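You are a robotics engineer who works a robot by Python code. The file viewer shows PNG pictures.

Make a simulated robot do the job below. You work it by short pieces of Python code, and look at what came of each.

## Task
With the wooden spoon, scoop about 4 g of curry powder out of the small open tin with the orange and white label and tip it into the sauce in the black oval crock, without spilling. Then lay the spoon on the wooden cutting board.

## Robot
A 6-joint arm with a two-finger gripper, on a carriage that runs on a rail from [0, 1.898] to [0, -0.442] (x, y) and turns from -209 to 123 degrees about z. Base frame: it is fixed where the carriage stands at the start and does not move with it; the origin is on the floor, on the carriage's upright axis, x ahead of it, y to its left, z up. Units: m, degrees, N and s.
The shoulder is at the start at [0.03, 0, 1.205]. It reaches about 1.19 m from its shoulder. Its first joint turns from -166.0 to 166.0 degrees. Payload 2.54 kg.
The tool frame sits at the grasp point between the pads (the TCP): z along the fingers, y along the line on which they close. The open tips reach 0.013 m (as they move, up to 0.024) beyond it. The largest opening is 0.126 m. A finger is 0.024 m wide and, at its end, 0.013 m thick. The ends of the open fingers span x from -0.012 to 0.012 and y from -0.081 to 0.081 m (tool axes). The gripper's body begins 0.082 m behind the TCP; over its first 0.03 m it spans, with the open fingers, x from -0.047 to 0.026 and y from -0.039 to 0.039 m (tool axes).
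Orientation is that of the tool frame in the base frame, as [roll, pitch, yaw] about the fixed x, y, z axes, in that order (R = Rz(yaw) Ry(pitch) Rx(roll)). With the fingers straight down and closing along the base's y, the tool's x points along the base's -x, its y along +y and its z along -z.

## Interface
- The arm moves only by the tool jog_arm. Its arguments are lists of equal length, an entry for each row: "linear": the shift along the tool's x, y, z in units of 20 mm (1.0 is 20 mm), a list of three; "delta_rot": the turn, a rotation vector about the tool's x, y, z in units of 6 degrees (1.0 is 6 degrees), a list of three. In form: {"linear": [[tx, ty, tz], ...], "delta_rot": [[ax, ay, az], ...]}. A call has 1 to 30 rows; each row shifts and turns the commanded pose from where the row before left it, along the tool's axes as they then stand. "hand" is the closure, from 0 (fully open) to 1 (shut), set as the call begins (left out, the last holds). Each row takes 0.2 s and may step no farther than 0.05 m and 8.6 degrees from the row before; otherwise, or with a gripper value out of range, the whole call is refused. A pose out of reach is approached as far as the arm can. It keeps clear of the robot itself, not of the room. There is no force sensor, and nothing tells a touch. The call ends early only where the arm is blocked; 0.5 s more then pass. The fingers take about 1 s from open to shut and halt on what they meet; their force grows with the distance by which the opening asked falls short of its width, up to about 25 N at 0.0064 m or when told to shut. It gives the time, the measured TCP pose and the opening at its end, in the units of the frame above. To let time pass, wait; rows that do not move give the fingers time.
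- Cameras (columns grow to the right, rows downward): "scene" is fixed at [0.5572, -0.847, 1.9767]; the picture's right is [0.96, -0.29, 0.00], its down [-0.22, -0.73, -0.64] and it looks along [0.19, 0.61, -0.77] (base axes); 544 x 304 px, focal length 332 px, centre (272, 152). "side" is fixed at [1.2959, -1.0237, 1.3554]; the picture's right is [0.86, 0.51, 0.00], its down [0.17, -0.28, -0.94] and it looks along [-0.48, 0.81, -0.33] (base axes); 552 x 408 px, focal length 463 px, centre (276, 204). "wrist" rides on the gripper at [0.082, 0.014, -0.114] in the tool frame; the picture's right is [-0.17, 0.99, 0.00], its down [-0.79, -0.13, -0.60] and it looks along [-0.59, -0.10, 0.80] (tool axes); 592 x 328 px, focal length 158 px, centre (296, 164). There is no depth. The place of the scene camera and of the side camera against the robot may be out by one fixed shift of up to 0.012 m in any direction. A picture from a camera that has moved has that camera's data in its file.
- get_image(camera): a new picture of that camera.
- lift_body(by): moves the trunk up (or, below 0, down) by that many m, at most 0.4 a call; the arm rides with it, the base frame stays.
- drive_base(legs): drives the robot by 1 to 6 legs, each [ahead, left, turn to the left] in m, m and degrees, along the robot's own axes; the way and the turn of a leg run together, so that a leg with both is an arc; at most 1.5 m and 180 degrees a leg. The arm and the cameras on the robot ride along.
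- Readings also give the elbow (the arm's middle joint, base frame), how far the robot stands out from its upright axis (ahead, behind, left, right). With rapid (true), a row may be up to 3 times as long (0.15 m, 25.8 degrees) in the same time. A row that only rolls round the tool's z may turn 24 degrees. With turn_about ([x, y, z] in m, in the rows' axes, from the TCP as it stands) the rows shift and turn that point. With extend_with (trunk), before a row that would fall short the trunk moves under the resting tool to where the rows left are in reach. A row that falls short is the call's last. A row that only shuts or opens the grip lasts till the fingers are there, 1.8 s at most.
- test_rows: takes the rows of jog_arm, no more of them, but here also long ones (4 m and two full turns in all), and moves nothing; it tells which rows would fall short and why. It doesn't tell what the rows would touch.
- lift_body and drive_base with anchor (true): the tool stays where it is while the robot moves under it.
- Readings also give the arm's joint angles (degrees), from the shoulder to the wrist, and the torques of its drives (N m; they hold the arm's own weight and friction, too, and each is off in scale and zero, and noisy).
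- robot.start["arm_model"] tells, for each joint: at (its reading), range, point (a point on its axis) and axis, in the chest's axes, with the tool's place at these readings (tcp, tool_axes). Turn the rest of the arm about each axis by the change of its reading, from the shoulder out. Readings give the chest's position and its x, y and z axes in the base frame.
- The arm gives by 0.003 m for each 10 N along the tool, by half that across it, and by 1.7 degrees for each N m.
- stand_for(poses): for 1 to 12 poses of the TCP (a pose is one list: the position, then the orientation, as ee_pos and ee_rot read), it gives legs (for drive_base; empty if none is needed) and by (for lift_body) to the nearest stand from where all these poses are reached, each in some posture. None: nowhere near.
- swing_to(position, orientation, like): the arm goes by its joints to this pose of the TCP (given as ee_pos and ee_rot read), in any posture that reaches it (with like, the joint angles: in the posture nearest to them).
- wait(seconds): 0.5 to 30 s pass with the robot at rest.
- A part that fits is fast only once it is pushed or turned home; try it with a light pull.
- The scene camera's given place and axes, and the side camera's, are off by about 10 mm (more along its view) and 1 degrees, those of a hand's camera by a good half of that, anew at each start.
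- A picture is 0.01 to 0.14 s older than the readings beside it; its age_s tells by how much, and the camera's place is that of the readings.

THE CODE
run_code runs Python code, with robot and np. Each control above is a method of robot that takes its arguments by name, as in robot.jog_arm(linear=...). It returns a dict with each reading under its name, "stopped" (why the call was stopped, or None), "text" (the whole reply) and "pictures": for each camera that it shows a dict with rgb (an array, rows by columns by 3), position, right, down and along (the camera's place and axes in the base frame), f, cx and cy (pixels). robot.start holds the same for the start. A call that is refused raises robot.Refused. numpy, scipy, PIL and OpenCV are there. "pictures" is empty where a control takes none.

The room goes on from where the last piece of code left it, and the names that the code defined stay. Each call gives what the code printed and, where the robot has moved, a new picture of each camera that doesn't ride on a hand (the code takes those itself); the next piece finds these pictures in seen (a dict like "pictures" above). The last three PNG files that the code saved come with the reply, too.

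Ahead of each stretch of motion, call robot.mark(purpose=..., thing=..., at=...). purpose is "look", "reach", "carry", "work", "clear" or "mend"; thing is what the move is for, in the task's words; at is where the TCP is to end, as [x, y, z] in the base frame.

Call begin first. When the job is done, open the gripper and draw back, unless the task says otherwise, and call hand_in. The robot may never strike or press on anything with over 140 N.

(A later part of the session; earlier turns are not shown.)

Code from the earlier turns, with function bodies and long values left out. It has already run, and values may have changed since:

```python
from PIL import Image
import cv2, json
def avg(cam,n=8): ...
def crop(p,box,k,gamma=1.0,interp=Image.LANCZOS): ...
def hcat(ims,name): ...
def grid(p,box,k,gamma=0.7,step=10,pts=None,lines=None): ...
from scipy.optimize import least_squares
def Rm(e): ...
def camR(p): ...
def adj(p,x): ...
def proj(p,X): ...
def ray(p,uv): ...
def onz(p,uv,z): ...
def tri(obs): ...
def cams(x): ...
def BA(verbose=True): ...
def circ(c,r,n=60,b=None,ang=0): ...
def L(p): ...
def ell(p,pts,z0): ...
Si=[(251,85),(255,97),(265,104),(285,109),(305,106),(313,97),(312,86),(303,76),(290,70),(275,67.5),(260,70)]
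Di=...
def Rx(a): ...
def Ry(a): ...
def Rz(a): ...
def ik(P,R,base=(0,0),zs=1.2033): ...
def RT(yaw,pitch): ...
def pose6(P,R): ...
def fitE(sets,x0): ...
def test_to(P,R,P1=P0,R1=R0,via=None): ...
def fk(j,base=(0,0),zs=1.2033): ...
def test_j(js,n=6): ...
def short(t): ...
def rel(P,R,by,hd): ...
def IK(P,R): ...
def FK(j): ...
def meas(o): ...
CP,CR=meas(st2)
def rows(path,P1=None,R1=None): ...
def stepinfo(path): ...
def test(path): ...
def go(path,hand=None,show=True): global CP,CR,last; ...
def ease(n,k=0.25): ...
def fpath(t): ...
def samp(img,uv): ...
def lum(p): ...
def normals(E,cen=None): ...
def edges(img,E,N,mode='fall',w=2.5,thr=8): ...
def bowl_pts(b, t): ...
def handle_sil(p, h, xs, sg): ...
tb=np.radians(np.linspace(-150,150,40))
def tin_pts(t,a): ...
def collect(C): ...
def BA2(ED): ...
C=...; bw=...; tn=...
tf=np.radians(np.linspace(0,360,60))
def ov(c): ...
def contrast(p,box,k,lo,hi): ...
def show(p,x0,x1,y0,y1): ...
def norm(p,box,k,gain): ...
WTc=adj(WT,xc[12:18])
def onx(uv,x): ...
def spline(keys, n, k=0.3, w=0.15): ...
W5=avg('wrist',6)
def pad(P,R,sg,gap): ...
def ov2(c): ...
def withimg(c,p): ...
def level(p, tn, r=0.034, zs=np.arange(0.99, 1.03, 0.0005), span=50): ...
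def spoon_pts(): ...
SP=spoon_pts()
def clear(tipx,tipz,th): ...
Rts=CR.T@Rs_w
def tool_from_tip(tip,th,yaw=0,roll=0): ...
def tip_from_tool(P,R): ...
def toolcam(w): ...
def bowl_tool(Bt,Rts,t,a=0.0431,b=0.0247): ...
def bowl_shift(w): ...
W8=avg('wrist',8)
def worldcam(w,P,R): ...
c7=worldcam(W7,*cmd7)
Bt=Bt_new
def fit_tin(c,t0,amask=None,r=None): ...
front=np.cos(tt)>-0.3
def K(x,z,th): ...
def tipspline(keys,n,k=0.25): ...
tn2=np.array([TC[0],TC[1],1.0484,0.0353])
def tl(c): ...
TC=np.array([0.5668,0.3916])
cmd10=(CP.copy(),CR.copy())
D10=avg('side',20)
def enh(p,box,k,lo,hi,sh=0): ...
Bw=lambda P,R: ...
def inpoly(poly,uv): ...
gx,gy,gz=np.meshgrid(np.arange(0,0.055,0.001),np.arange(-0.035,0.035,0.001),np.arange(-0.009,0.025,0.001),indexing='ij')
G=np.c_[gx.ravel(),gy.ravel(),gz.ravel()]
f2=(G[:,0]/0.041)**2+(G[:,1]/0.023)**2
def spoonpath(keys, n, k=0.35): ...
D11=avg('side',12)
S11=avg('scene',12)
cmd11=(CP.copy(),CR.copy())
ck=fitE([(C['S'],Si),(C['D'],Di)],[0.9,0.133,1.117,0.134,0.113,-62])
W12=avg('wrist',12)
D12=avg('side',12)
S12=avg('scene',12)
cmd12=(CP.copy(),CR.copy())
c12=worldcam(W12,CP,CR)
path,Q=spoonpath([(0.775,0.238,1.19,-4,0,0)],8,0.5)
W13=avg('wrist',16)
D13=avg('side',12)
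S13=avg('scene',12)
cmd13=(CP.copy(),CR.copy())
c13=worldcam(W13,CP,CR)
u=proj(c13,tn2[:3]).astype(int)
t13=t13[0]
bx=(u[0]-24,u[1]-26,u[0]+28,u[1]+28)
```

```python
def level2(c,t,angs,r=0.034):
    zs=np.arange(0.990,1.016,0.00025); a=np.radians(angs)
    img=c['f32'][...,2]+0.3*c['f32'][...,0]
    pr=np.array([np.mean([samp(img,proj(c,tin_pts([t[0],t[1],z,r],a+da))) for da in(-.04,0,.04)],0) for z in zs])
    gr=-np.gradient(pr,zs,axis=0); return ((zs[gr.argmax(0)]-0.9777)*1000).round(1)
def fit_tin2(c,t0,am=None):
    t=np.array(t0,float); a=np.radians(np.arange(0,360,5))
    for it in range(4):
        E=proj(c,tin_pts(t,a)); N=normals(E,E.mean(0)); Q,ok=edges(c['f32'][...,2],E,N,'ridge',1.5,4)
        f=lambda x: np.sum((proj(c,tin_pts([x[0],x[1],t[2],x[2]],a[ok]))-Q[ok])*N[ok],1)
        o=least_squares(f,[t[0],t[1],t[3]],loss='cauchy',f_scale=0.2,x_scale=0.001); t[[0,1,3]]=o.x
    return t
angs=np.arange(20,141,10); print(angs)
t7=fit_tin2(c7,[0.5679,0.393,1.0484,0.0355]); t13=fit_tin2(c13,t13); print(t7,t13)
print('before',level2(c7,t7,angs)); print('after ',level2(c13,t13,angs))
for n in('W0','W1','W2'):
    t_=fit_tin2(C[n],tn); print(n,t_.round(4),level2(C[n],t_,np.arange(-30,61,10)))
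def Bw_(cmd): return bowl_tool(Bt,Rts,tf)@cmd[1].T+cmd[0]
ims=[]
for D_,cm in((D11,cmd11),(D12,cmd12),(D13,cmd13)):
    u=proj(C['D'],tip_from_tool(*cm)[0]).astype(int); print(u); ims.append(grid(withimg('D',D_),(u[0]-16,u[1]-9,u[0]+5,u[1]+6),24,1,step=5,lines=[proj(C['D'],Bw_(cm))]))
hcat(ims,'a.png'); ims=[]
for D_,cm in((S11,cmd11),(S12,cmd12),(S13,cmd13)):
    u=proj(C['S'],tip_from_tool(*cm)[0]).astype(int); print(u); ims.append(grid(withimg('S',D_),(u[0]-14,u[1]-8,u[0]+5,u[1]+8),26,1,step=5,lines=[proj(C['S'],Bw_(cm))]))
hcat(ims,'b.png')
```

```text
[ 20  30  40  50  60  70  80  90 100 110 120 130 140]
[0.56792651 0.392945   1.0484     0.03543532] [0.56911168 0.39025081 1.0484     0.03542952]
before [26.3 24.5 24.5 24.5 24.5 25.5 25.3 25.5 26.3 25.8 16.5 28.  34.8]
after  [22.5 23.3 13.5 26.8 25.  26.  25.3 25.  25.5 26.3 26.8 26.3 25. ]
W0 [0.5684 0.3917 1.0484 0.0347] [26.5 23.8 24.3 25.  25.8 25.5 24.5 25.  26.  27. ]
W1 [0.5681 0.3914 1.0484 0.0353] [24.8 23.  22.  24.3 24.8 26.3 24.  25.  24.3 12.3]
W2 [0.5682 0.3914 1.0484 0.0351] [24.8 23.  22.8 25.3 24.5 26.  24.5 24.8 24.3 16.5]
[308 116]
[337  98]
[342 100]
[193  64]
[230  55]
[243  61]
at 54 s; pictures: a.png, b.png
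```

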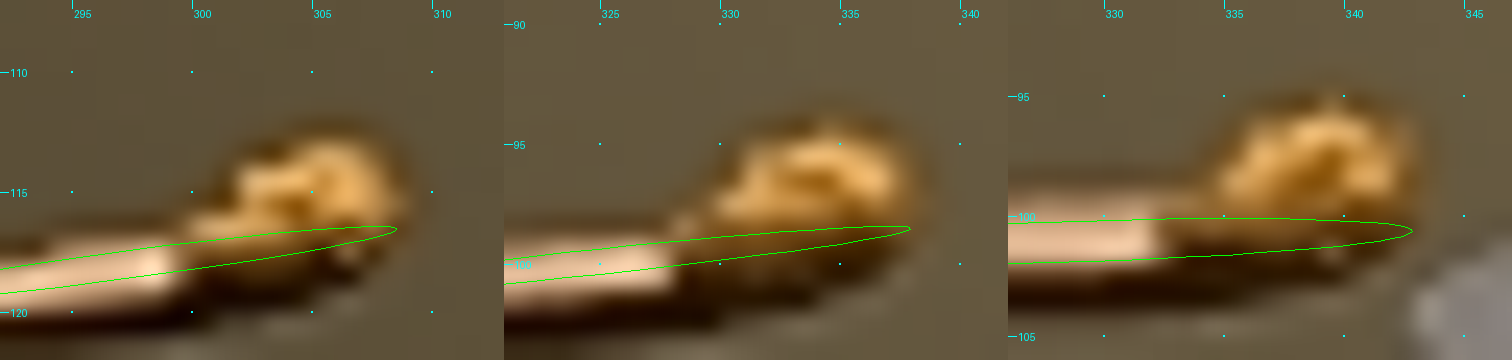

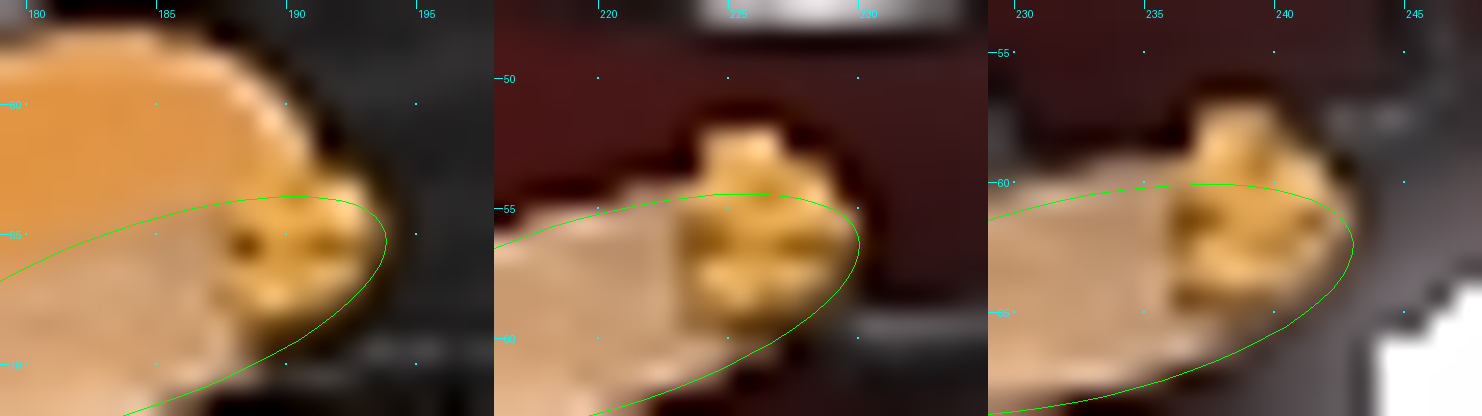

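```python
def handpts(P,R):
    pts=[[x,y,0.024] for x in(-.012,.012) for y in(-.02,.02)]+[[x,y,-0.032] for x in(-.016,.016) for y in(-.042,.042)]
    pts+=[[x,y,z] for x in(-.047,.026) for y in(-.039,.039) for z in(-.082,-.15)]+[[x,y,z] for x in(.06,.1) for y in(-.005,.03) for z in(-.1,-.135)]
    pts+=[[x,y,-0.2357] for x in(-.06,.06) for y in(-.06,.06)]
    return np.array(pts)@R.T+P
for roll in(0,40,80,100,120,140,-60,-100):
    for pitch in(28,):
        P,R=tool_from_tip([0.92,0.13,1.10],pitch,0,roll); H=handpts(P,R); i=H[:,2].argmin()
        print(roll,pitch,P.round(3),IK(P,R),'lowest',H[i].round(3),'face',(R@Rts)[:,2].round(2))
path,Q=spoonpath([(0.86,0.165,1.18,2,0,0),(0.915,0.135,1.135,18,0,0),(0.922,0.13,1.105,28,0,25)],16,0.35); print(stepinfo(path),test(path))
for p,q in zip(path,Q):
    H=handpts(*p); Sp=SP@(p[1]@Rts).T+p[0]+p[1]@Bt; A=np.vstack([H,Sp])
    rim=np.vstack([circ([ck[0],ck[1],1.128],ck[3]+d,120,ck[4]+d,ck[5]) for d in(0,0.012,0.025)])
    print(q.round(3),np.linalg.norm(A[:,None]-rim[None],axis=2).min().round(3))
```

```text
0 28 [0.778 0.129 1.193] [  25.7   36.5   64.3  -20.    63.5 -140.8] lowest [0.78  0.149 1.166] face [ 0.47 -0.    0.88]
40 28 [0.776 0.119 1.189] [  30.6   30.    78.2   -1.7   47.7 -120. ] lowest [0.775 0.118 1.156] face [ 0.36 -0.64  0.68]
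80 28 [0.771 0.115 1.181] [ 32.4  27.3  92.    9.8  29.5 -94.9] lowest [0.785 0.113 1.151] face [ 0.08 -0.98  0.15]
100 28 [0.769 0.115 1.176] [ 31.4  28.   97.    5.3  19.7 -73. ] lowest [0.729 0.093 1.145] face [-0.08 -0.98 -0.15]
120 28 [0.766 0.117 1.172] [ 29.3  30.   99.9 -25.3  12.4 -25.4] lowest [0.688 0.014 1.107] face [-0.23 -0.87 -0.44]
140 28 [0.765 0.121 1.169] [ 26.3  32.9 100.3 -73.4  16.2  39.3] lowest [0.673 0.056 1.078] face [-0.36 -0.64 -0.68]
-60 28 [0.774 0.143 1.187] [  18.    44.9   57.7  -50.3   78.4 -177.9] lowest [0.774 0.133 1.155] face [0.23 0.87 0.44]
-100 28 [0.77  0.145 1.178] [ 15.1  45.8  66.8 -69.9  76.6 152.5] lowest [0.73  0.167 1.147] face [-0.08  0.98 -0.15]
(16, np.float64(22.7), np.float64(10.7)) every row is in reach
[ 0.776  0.237  1.19  -3.999 -0.     0.   ] 0.056
[ 0.779  0.234  1.19  -3.983 -0.     0.   ] 0.054
[ 0.787  0.226  1.19  -3.861 -0.     0.   ] 0.052
[ 0.799  0.214  1.189 -3.425 -0.     0.   ] 0.049
[ 0.815  0.2    1.188 -2.477 -0.     0.   ] 0.047
[ 0.832  0.185  1.185 -1.036 -0.     0.   ] 0.046
[ 0.849  0.172  1.182  0.713 -0.     0.   ] 0.045
[0.865 0.162 1.178 2.773 0.    0.   ] 0.046
[0.884 0.151 1.169 6.425 0.    0.   ] 0.045
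[ 0.901  0.143  1.155 11.307  0.     0.   ] 0.043
[ 0.913  0.136  1.139 16.483  0.     0.   ] 0.041
[ 0.918  0.133  1.126 20.947  0.     3.446] 0.04
[ 0.921  0.131  1.116 24.538  0.    13.514] 0.039
[ 0.922  0.13   1.109 26.808  0.    21.083] 0.038
[ 0.922  0.13   1.106 27.791  0.    24.326] 0.037
[ 0.922  0.13   1.105 28.     0.    25.   ] 0.036
at 54 s; pictures: scene, side
```

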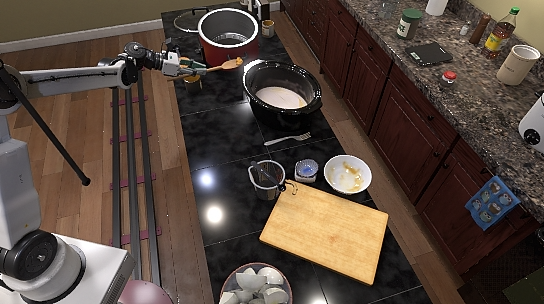

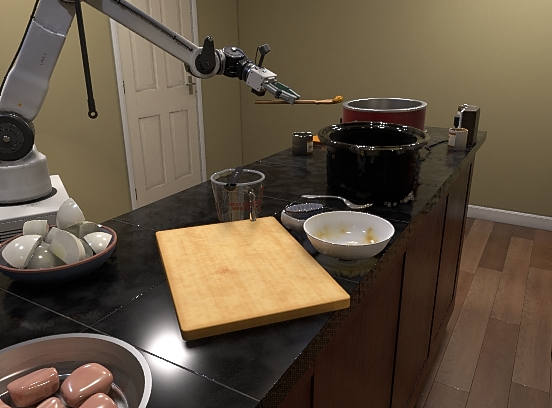

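```python
path,Q=spoonpath([(0.86,0.17,1.18,1,0,0),(0.912,0.143,1.14,14,0,0),(0.92,0.138,1.105,27,0,0)],17,0.35); print(stepinfo(path),test(path))
st14=go(path); W14=avg('wrist',10); cmd14=(CP.copy(),CR.copy())
path,Q=spoonpath([(0.92,0.138,1.10,32,0,35)],9,0.3); print(stepinfo(path),test(path))
robot.mark(purpose='work',thing='tip the curry powder into the sauce in the black crock',at=tool_from_tip([0.92,0.138,1.10],34,0,100)[0].tolist())
st15=go(path); W15=avg('wrist',10); S15=avg('scene',8); cmd15=(CP.copy(),CR.copy())
hcat([enh(W14,(258,25,338,110),9,10,250,0.5),enh(W15,(258,25,338,110),9,10,250,0.5)],'a.png')
hcat([crop(W15,(170,0,420,200),3),crop(S15,(230,45,330,125),7)],'b.png')
```

```text
(17, np.float64(20.4), np.float64(4.6)) every row is in reach
t 57.8 pos [0.7748 0.1374 1.1948] rot [-179.9, -33.8, 0.1] gap 0.0099 err mm [-1.2  0.4 -0.7] deg [0.08 0.   0.16] [25.1, 36.5, 0.0, 102.0, -21.0, 62.9, -139.8] [1.86, -37.82, -0.82, -24.2, -0.54, -0.3, 0.02]
(9, np.float64(2.0), np.float64(5.6)) every row is in reach
t 60.1 pos [0.7817 0.1298 1.1986] rot [-149.0, -20.7, -32.1] gap 0.0099 err mm [-0.9  1.4 -1.3] deg [-0.38 -0.16  0.09] [30.4, 32.9, 0.0, 104.7, -1.8, 53.4, -123.2] [2.09, -37.68, -0.35, -24.04, -0.04, -0.49, 0.06]
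at 61 s; pictures: scene, side, a.png, b.png
```

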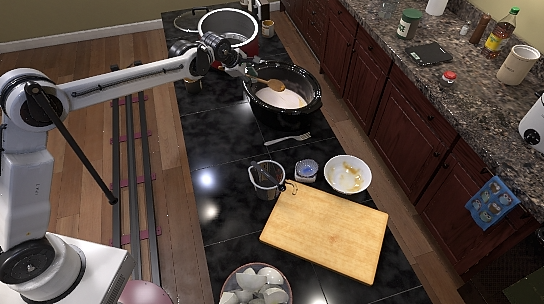

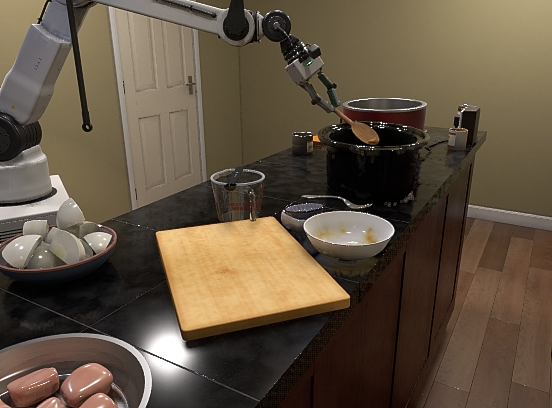

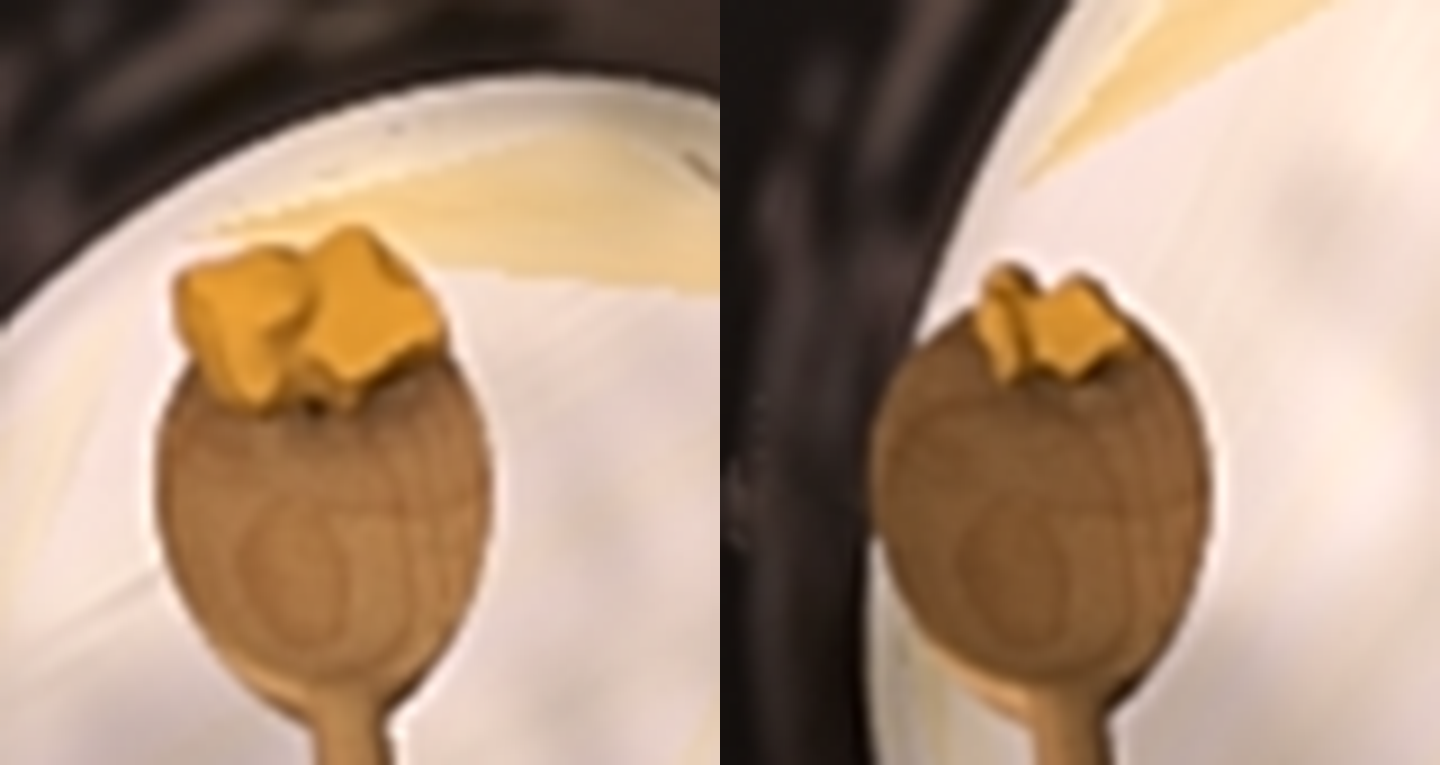

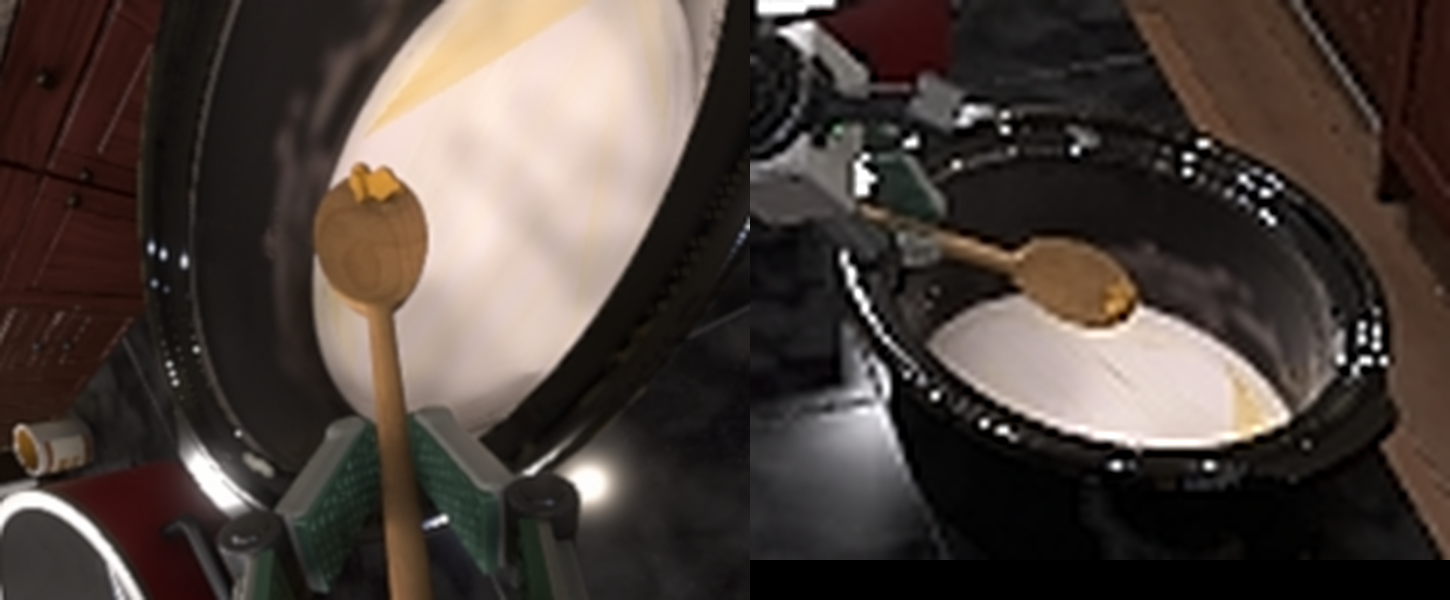

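```python
W15=avg('wrist',24)
hcat([enh(W15,(280,48,312,74),24,20,200,1.0),enh(W14,(274,45,312,75),20,20,200,1.0)],'a.png')
hcat([enh(W15,(168,132,208,166),18,0,200,1.0).rotate(-90,expand=True)],'b.png')
crop(W14,(0,0,592,328),2,0.8).save('c.png')
```

```text
at 61 s; pictures: a.png, b.png, c.png
```

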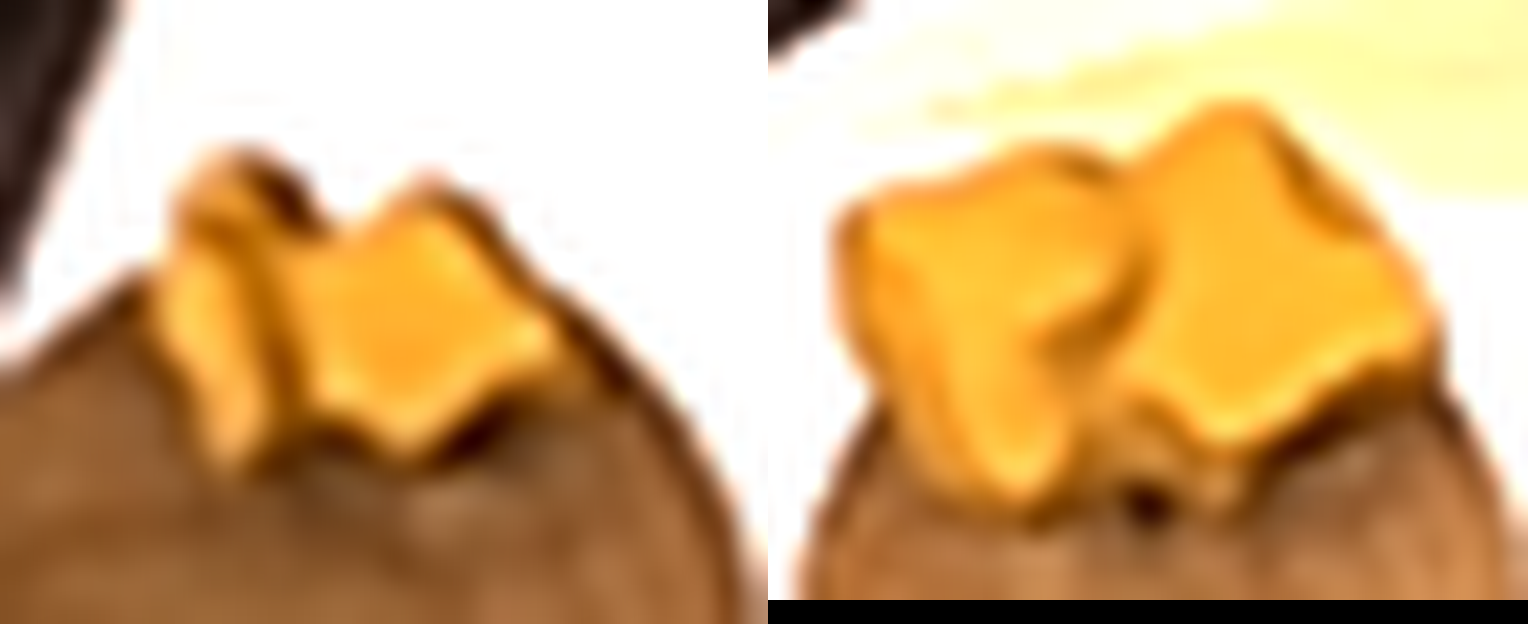

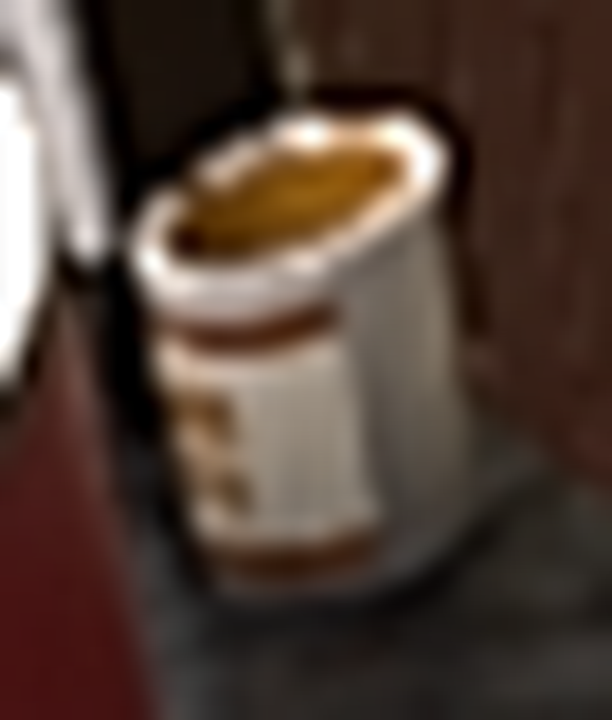

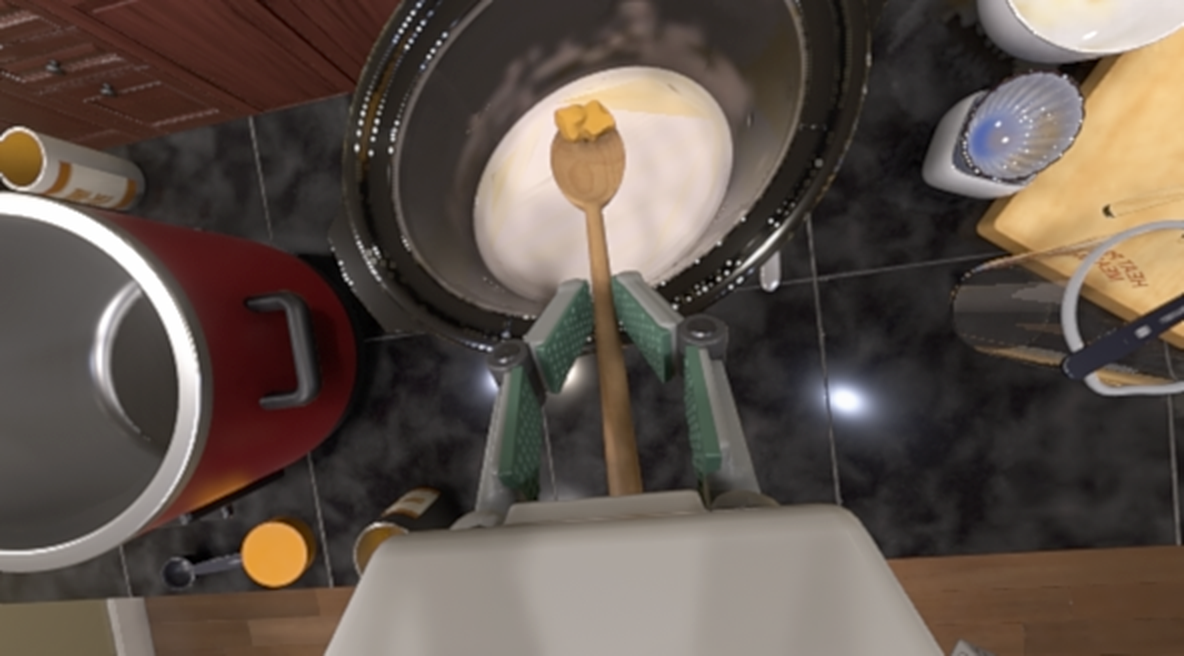

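```python
c14=worldcam(W14,*cmd14); c15=worldcam(W15,*cmd15)
def unwrap(c,cen,r,a0,a1,z0,z1,gain,k=9000):
    a=np.radians(np.linspace(a0,a1,int(np.radians(a1-a0)*r*k))); z=np.linspace(z1,z0,int((z1-z0)*k))
    A,Z=np.meshgrid(a,z); P=np.stack([cen[0]+r*np.cos(A),cen[1]+r*np.sin(A),Z],-1); U=proj(c,P)
    f=c['f32']; f=f+0.8*(f-cv2.GaussianBlur(f,(0,0),1.0))
    return Image.fromarray(np.clip(np.stack([samp(f[...,i],U) for i in range(3)],-1)*gain,0,255).astype(np.uint8))
far=tri([(C['S'],(268.3,23)),(C['D'],(458,130))]); print(far)
hcat([unwrap(c14,(0.569,0.390),0.0358,-90,30,0.975,1.05,1.7),unwrap(c14,far,0.033,160,300,0.975,1.055,1.4)],'a.png')
hcat([enh(W14,(170,235,235,290),11,0,170,0.7),enh(W14,(0,55,80,110),11,0,200,0.7)],'b.png')
```

```text
[1.02200747 0.72178825 1.0507157 ]
at 61 s; pictures: a.png, b.png
```

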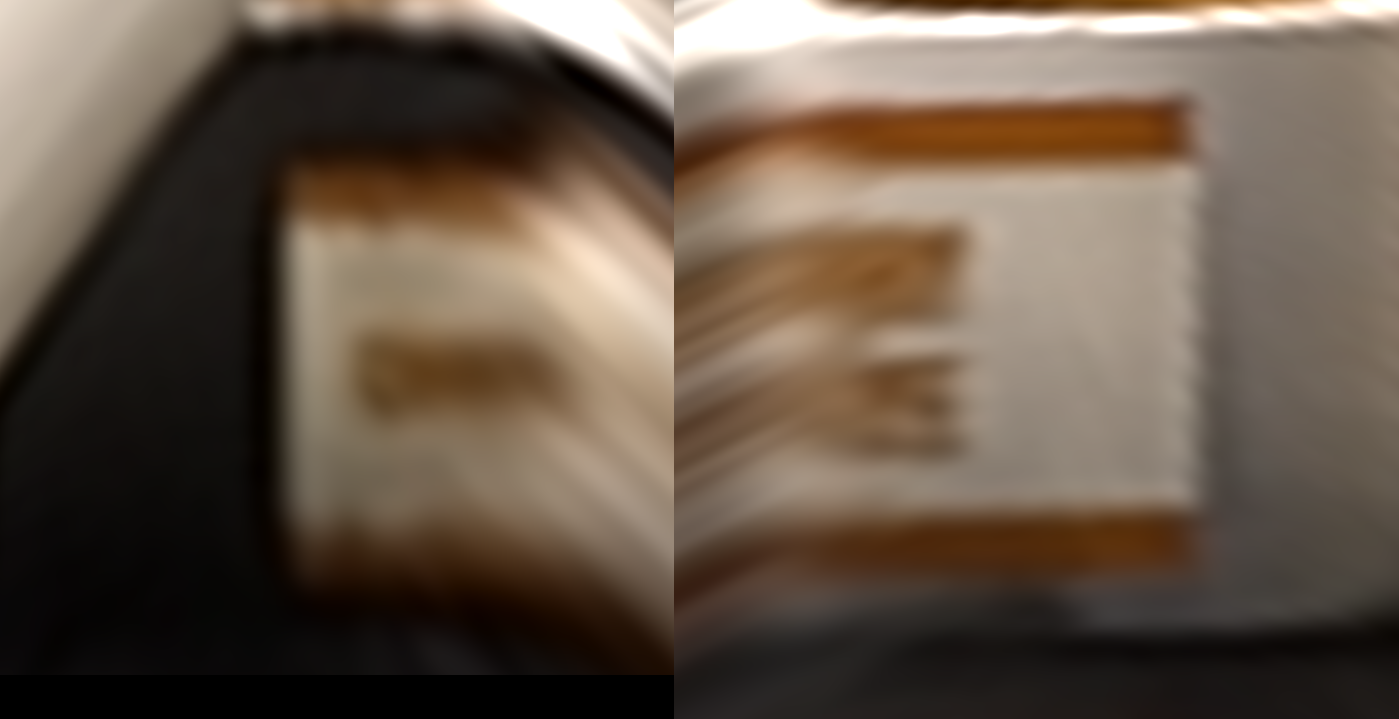

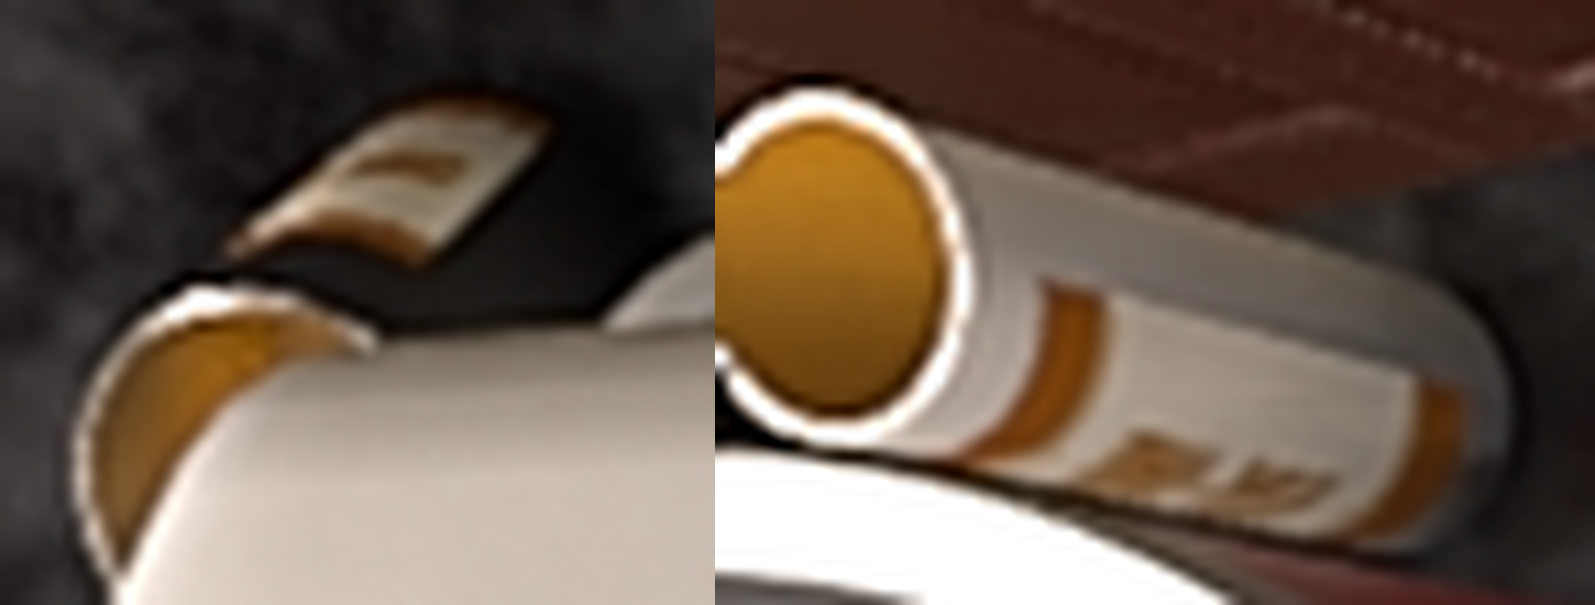

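```python
path,Q=spoonpath([(0.92,0.138,1.10,33,0,52)],5,0.3); print(stepinfo(path),test(path))
st16=go(path); W16=avg('wrist',12); cmd16=(CP.copy(),CR.copy())
hcat([enh(W15,(270,44,320,110),12,10,220,0.7),enh(W16,(270,44,320,110),12,10,220,0.7)],'a.png')
crop(W16,(170,0,470,200),4).save('b.png')
```

```text
(5, np.float64(0.9), np.float64(4.8)) every row is in reach
t 62.2 pos [0.7819 0.1257 1.2006] rot [-137.9, -10.7, -44.3] gap 0.0099 err mm [-0.7  0.4  1.1] deg [-0.14  0.08  0.09] [32.0, 30.7, 0.0, 108.5, 5.6, 47.0, -113.8] [1.3, -35.88, 0.02, -23.45, 0.13, -0.63, 0.09]
at 63 s; pictures: scene, side, a.png, b.png
```

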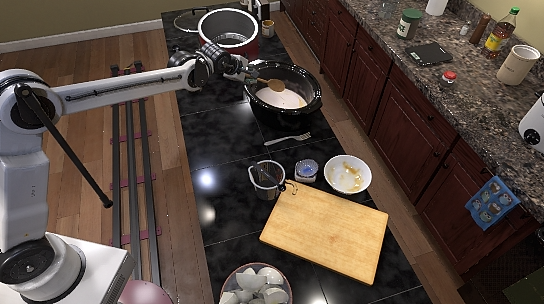

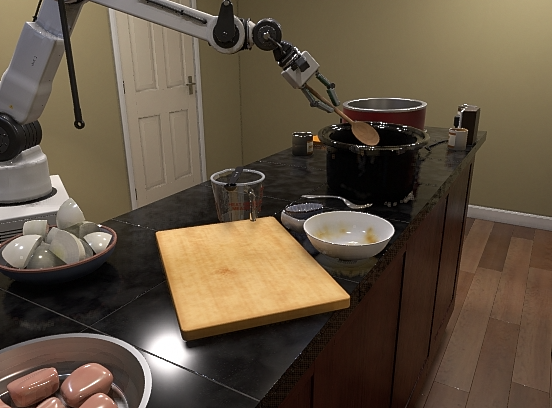

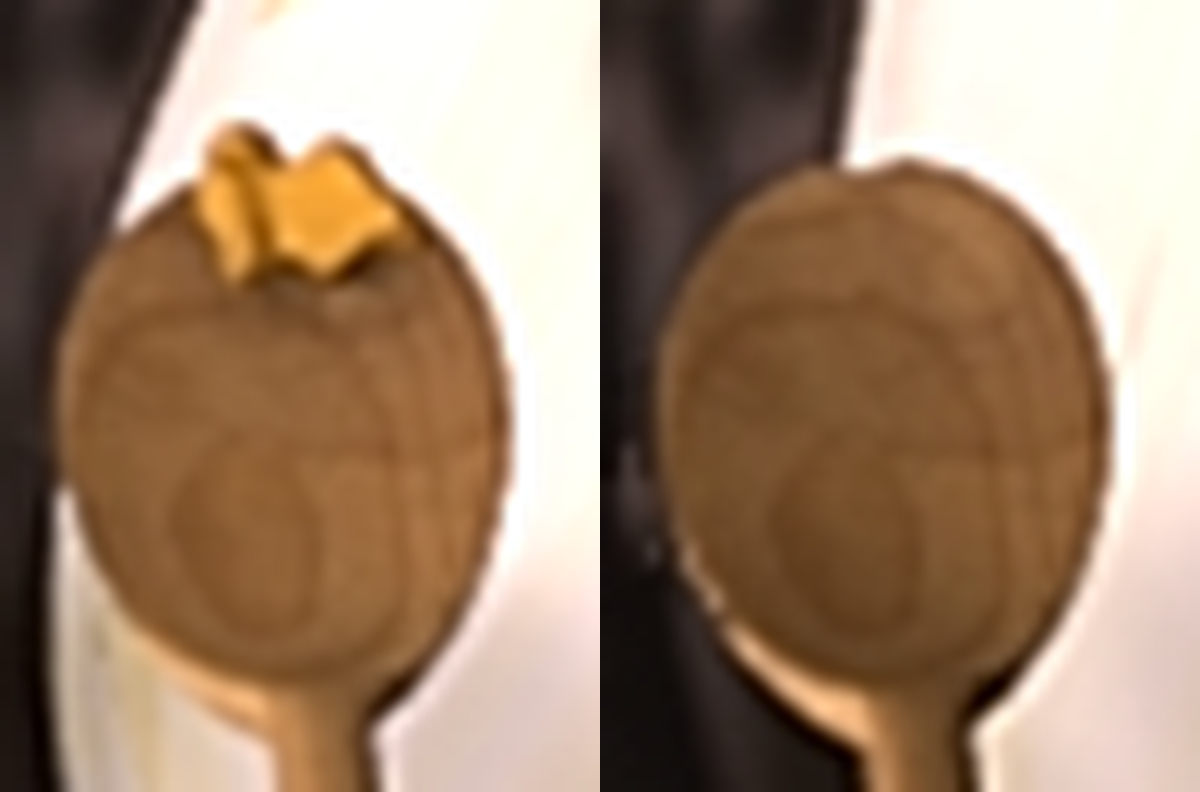

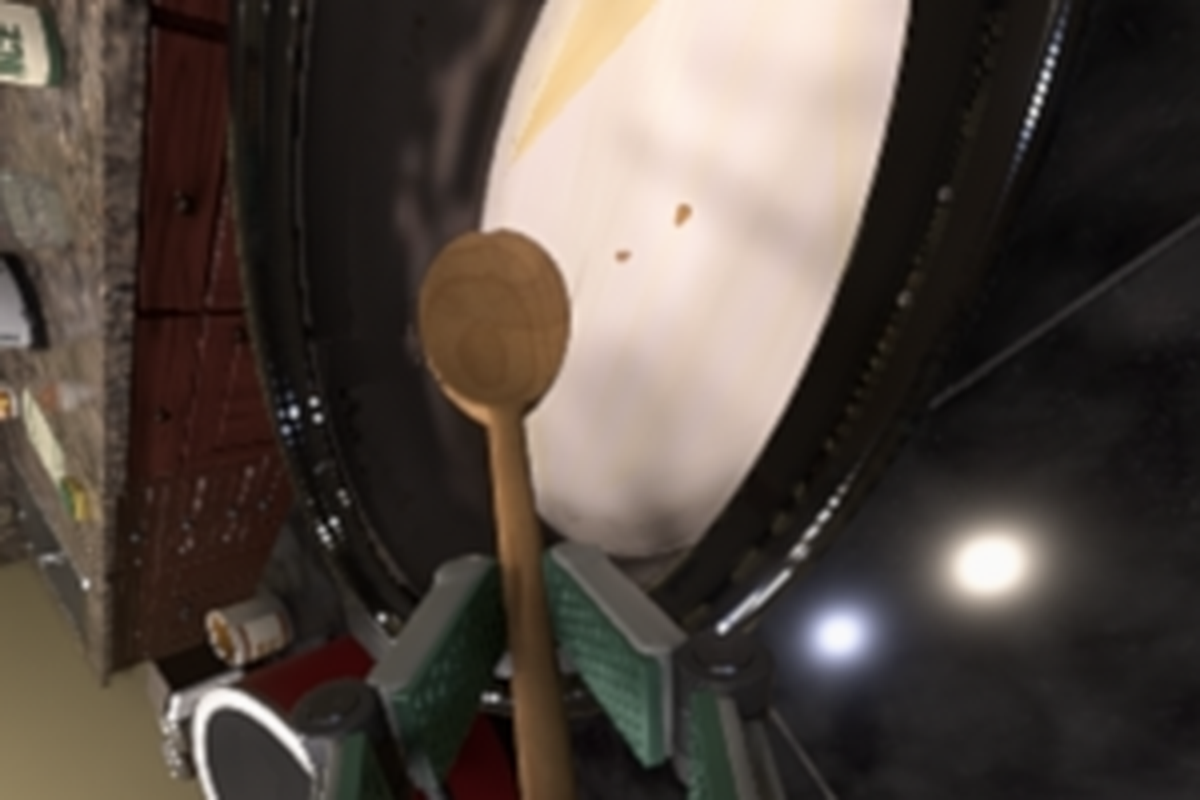

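```python
def hp(p): 
    a=p['f32']@[.3,.4,.3]; return a
def bowlmap(c,D,shape,cen,Rw):
    u,v=np.meshgrid(np.linspace(-0.034,0.034,69),np.linspace(-0.019,0.019,39)); f2=np.clip((u/0.041)**2+(v/0.023)**2,0,1)
    z=0.0015-D*(np.sqrt(1-f2) if shape=='e' else 1-f2)
    P=np.stack([u,v,z],-1)@Rw.T+cen; m=(f2<0.66).astype(float)
    I=samp(hp(c),proj(c,P)); b=lambda s_: cv2.GaussianBlur(I*m,(0,0),s_)/np.maximum(cv2.GaussianBlur(m,(0,0),s_),1e-3)
    return (b(1.2)-b(4.5))*m
c5=dict(C['W5']); E=proj(c5,bowl_pts(bw,tb)); N=normals(E,E.mean(0)); Q_,ok=edges(lum(W5),E,N); sh=np.linalg.lstsq(np.c_[N[ok],np.ones(ok.sum())],np.sum((Q_-E)*N,1)[ok],rcond=None)[0]; c5['cx']+=sh[0]; c5['cy']+=sh[1]
Rw=Ry(bw[6])@Rx(3)
for shape in'ep':
  for D in(0.002,0.004,0.006,0.008,0.010,0.012):
    a=bowlmap(c5,D,shape,bw[:3],Rw); print(shape,D,[round(float((a*b).sum()/np.sqrt((a*a).sum()*(b*b).sum())),2) for b in [bowlmap(C[n],D,shape,bw[:3],Rw) for n in('W3','W4','W0','W1')]])
ims=[]
for D_,cm in((D10,cmd10),(D11,cmd11),(D12,cmd12),(D13,cmd13)):
    u=proj(C['D'],tip_from_tool(*cm)[0]).astype(int); ims.append(enh(D_,(u[0]-13,u[1]-8,u[0]+3,u[1]+6),22,20,230))
hcat(ims,'a.png')
```

```text
e 0.002 [0.91, 0.72, 0.53, 0.58]
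e 0.004 [0.94, 0.86, 0.58, 0.63]
e 0.006 [0.95, 0.91, 0.6, 0.54]
e 0.008 [0.93, 0.85, 0.56, 0.3]
e 0.01 [0.89, 0.66, 0.4, 0.06]
e 0.012 [0.83, 0.35, 0.19, -0.07]
p 0.002 [0.91, 0.7, 0.52, 0.56]
p 0.004 [0.93, 0.83, 0.57, 0.63]
p 0.006 [0.95, 0.91, 0.6, 0.63]
p 0.008 [0.95, 0.92, 0.6, 0.55]
p 0.01 [0.93, 0.86, 0.57, 0.4]
p 0.012 [0.9, 0.73, 0.48, 0.23]
at 63 s; pictures: a.png
```

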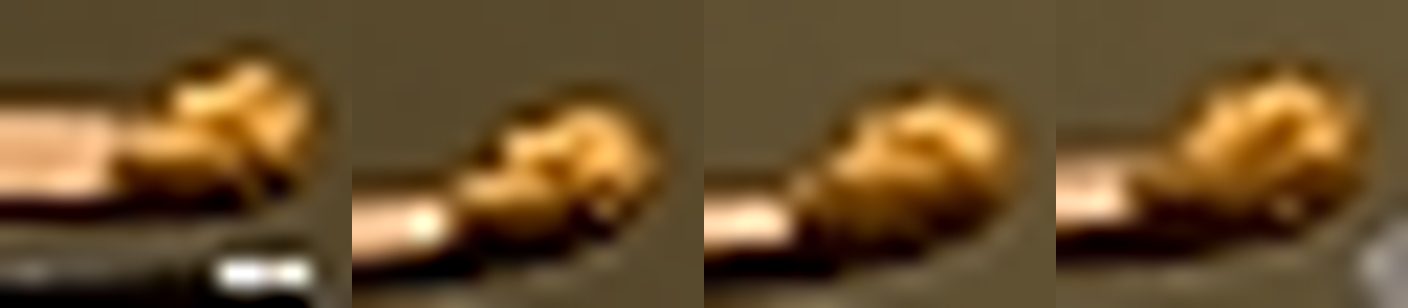

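```python
pW14=(np.array([(835,215),(880,185),(960,175),(1040,145),(1125,165),(1200,105),(1260,103),(1330,175),(1420,280),(1440,350),(1420,385),(1330,420),(1260,465),(1235,505),(1190,500),(1150,480),(1080,500),(1010,530),(930,495),(885,400),(845,330)])-[768,0])/20+[274,45]
def sideP(pts,off,u): 
    p=(np.array(pts,float)-[off,0])/22+[u[0]-13,u[1]-8]; return np.vstack([p,p[-1]+[0,4],p[0]+[0,4]])
sides=[(sideP([(455,185),(495,175),(505,135),(545,120),(575,103),(620,108),(650,140),(660,175),(635,205)],352,(308,116)),cmd11),
(sideP([(790,185),(830,160),(860,115),(900,100),(945,92),(990,110),(1010,145),(1005,180)],704,(337,98)),cmd12),
(sideP([(1135,180),(1175,150),(1200,105),(1245,85),(1290,72),(1330,95),(1360,110),(1360,160),(1340,190)],1056,(342,100)),cmd13)]
scenes=[((np.array([(680,225),(700,190),(700,135),(775,128),(785,160),(820,175),(835,215),(845,250),(820,285),(770,315),(700,325),(680,300)])-[494,0])/26+[216,47],cmd12),
((np.array([(1172,210),(1195,185),(1195,115),(1265,103),(1285,140),(1325,170),(1345,220),(1320,255),(1280,285),(1230,305),(1175,310)])-[988,0])/26+[229,53],cmd13)]
Gt=G@Rts.T+Bt
floor=np.where(f2<1,-0.007*np.clip(1-f2,0,1),0)+0.0015
from scipy.ndimage import binary_opening
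for oS,oD in(((0,0),(0,0)),((0.2,0.4),(0,0.2)),((0.3,0.4),(0.2,0.0))):
    m=inpoly(pW14,proj(WTc,Gt))&(G[:,2]>floor)
    for p,cm in sides: m&=inpoly(p+oD,proj(C['D'],Gt@cm[1].T+cm[0]))
    for p,cm in scenes: m&=inpoly(p+oS,proj(C['S'],Gt@cm[1].T+cm[0]))
    M=m.reshape(gx.shape); r=3; ball=np.linalg.norm(np.mgrid[-r:r+1,-r:r+1,-r:r+1],axis=0)<=r+.2
    print('hull',m.sum()/1000,'rounded',binary_opening(M,ball).sum()/1000,G[m].min(0).round(3),G[m].max(0).round(3))
for row in M.sum(2)[::3,::3][::-1][3:15]: print(' '.join('%2d'%v if v else ' .' for v in row[::-1]))
W16=avg('wrist',20); hcat([enh(W16,(315,42,351,72),24,100,255,0.5)],'a.png')
```

```text
hull 7.235 rounded 6.695 [ 0.015 -0.018 -0.003] [0.04  0.018 0.013]
hull 7.11 rounded 6.54 [ 0.015 -0.019 -0.003] [0.041 0.018 0.013]
hull 7.184 rounded 6.572 [ 0.016 -0.019 -0.003] [0.041 0.018 0.013]
 .  .  .  .  .  .  .  .  .  .  .  .  .  .  .  .  .  .  .  .  .  .  .  .
 .  .  .  .  .  .  .  .  .  .  .  .  .  .  .  .  .  .  .  .  .  .  .  .
 .  .  .  .  .  .  .  1  4  6  7  7  6  7  6  4  .  .  .  .  .  .  .  .
 .  .  .  .  .  .  8  8  8  9 10 10  9  9 10  7  1  .  .  .  .  .  .  .
 .  .  .  .  .  .  9 10 11 12 13 12 11 12 13 11  4  .  .  .  .  .  .  .
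 .  .  .  .  .  . 10 13 14 15 15 14 13 14 13 13  8  .  .  .  .  .  .  .
 .  .  .  .  .  . 11 14 15 14 15 15 15 15 14 11  5  3  .  .  .  .  .  .
 .  .  .  .  .  .  .  8 13 14 14 15 15 13 10  8  6  3  .  .  .  .  .  .
 .  .  .  .  .  .  .  3  7 10 12 13 11  9  8  7  5  2  .  .  .  .  .  .
 .  .  .  .  .  .  .  .  .  4  7  7  8  8  6  4  .  .  .  .  .  .  .  .
 .  .  .  .  .  .  .  .  .  .  .  .  .  .  .  .  .  .  .  .  .  .  .  .
 .  .  .  .  .  .  .  .  .  .  .  .  .  .  .  .  .  .  .  .  .  .  .  .
at 63 s; pictures: a.png
```

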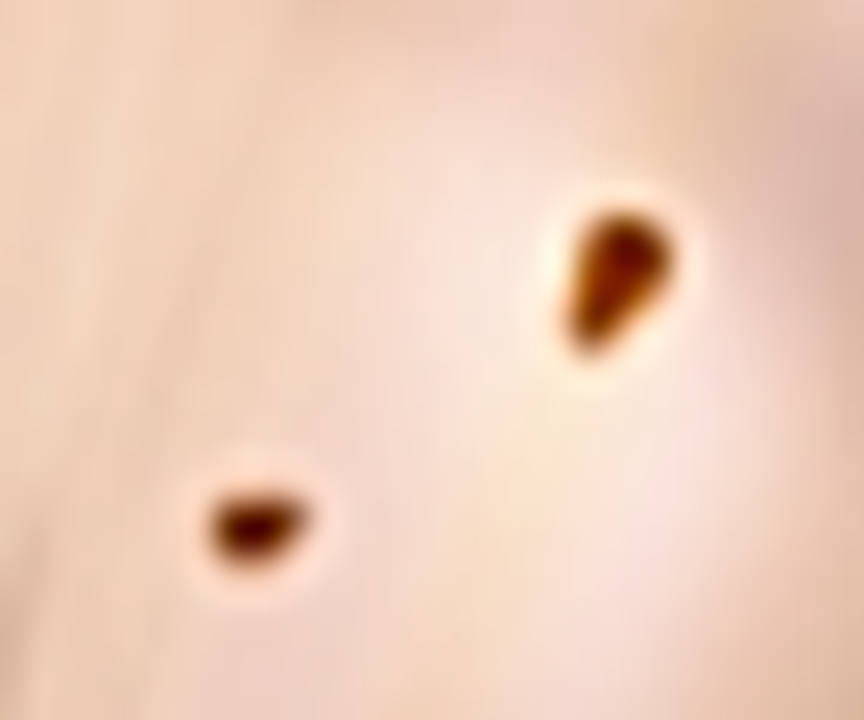

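```python
TC=np.array([0.5684,0.3903]); tn2[:2]=TC
path,Q=spoonpath([(0.895,0.155,1.16,27,0,28),(0.80,0.225,1.175,26,0,5),(0.67,0.325,1.14,35,0,0),(0.60,0.378,1.095,49,0,0),(TC[0]+0.011,TC[1],1.072,55,0,0)],26,0.2); print(stepinfo(path),test(path))
rim=np.vstack([circ([ck[0],ck[1],1.13],ck[3]+d,120,ck[4]+min(d,0.025),ck[5]) for d in(0,0.012,0.025,0.045)])
def crock_clear(path):
    out=[]
    for p in path:
        A=np.vstack([handpts(*p),SP@(p[1]@Rts).T+p[0]+p[1]@Bt]); out.append(np.linalg.norm(A[:,None]-rim[None],axis=2).min())
    return np.round(out,3)
print(crock_clear(path))
for i in range(14,24): c=worldcam(W16,*path[i]); print(i,Q[i].round(3),proj(c,[*TC,1.0]).round())
```

```text
(26, np.float64(27.2), np.float64(7.4)) every row is in reach
[0.038 0.042 0.052 0.062 0.065 0.064 0.06  0.053 0.046 0.041 0.041 0.039 0.043 0.056 0.074 0.093 0.114 0.134 0.155 0.176 0.197 0.216 0.23  0.238 0.242 0.243]
14 [ 0.718  0.288  1.159 30.115  0.     0.816] [269. 162.]
15 [ 0.7    0.302  1.152 31.841  0.     0.33 ] [272. 153.]
16 [ 0.682  0.316  1.145 33.694  0.     0.056] [275. 143.]
17 [ 0.665  0.329  1.138 35.645  0.     0.   ] [278. 133.]
18 [ 0.648  0.342  1.129 38.309  0.     0.   ] [282. 122.]
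19 [ 0.631  0.356  1.119 41.644  0.     0.   ] [285. 110.]
20 [ 0.615  0.368  1.107 45.344  0.     0.   ] [288.  97.]
21 [ 0.6    0.378  1.095 48.94   0.     0.   ] [291.  85.]
22 [ 0.589  0.385  1.084 51.929  0.     0.   ] [293.  76.]
23 [ 0.583  0.388  1.076 53.939  0.     0.   ] [294.  70.]
at 63 s; pictures: scene, side
```

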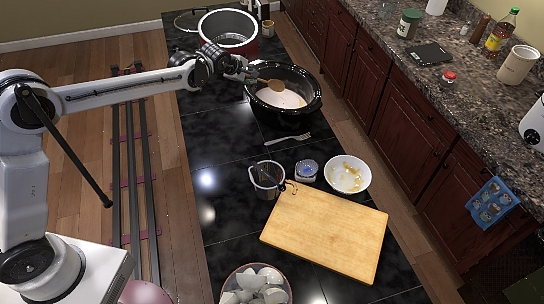

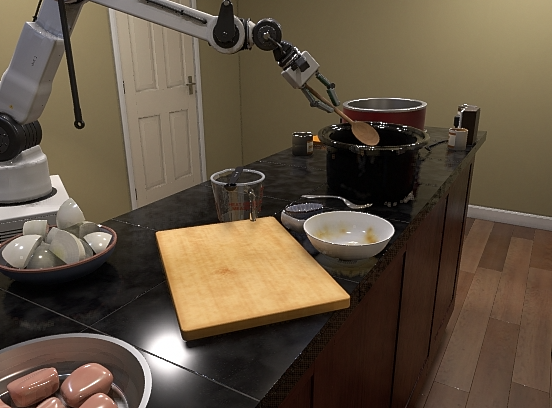

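```python
robot.mark(purpose='carry',thing='wooden spoon to the tin for a top-up',at=path[-1][0].tolist())
st17=go(path[:18]); W17=avg('wrist',12); cmd17=(CP.copy(),CR.copy())
st18=go(path[18:]); W18=avg('wrist',12); cmd18=(CP.copy(),CR.copy())
c17=worldcam(W17,*cmd17); c18=worldcam(W18,*cmd18)
print(bowl_shift(W17),bowl_shift(W18),fit_tin(c18,tn2,front),fit_tin2(c17,tn2))
hcat([enh(W17,(250,108,300,158),14,10,180,0.8),enh(W18,(268,32,322,86),14,10,170,1)],'a.png')
hcat([enh(W8,(268,32,322,86),14,10,170,1),grid(c18,(268,32,322,86),14,0.8,lines=tl(c18)+[proj(c18,tin_pts([*TC,1.0025,0.034],tf))])],'b.png')
```

```text
t 66.9 pos [0.5359 0.327  1.2486] rot [179.8, -25.1, -0.2] gap 0.0099 err mm [ 0.1 -1.1 -0.3] deg [-0.18  0.05 -0.28] [3.9, 34.0, 0.0, 93.7, -21.4, 76.6, -120.9] [0.63, -37.31, -0.7, -23.59, -0.67, -0.09, 0.09]
t 69.1 pos [0.4947 0.3903 1.2181] rot [-179.7, -5.7, 0.1] gap 0.0099 err mm [-0.   1.  -1.5] deg [0.3  0.1  0.13] [3.5, 45.6, 0.0, 86.7, -4.7, 86.7, -123.1] [1.29, -42.02, -0.21, -23.57, -0.08, 0.17, 0.07]
(array([-0.16,  0.45,  0.09]), 40) (array([-0.09,  0.73, -0.07]), 40) (array([0.5671, 0.3889, 1.0484, 0.0354]), 21, np.float64(0.17)) [0.56483574 0.39275933 1.0484     0.03621332]
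at 69 s; pictures: scene, side, a.png, b.png
```

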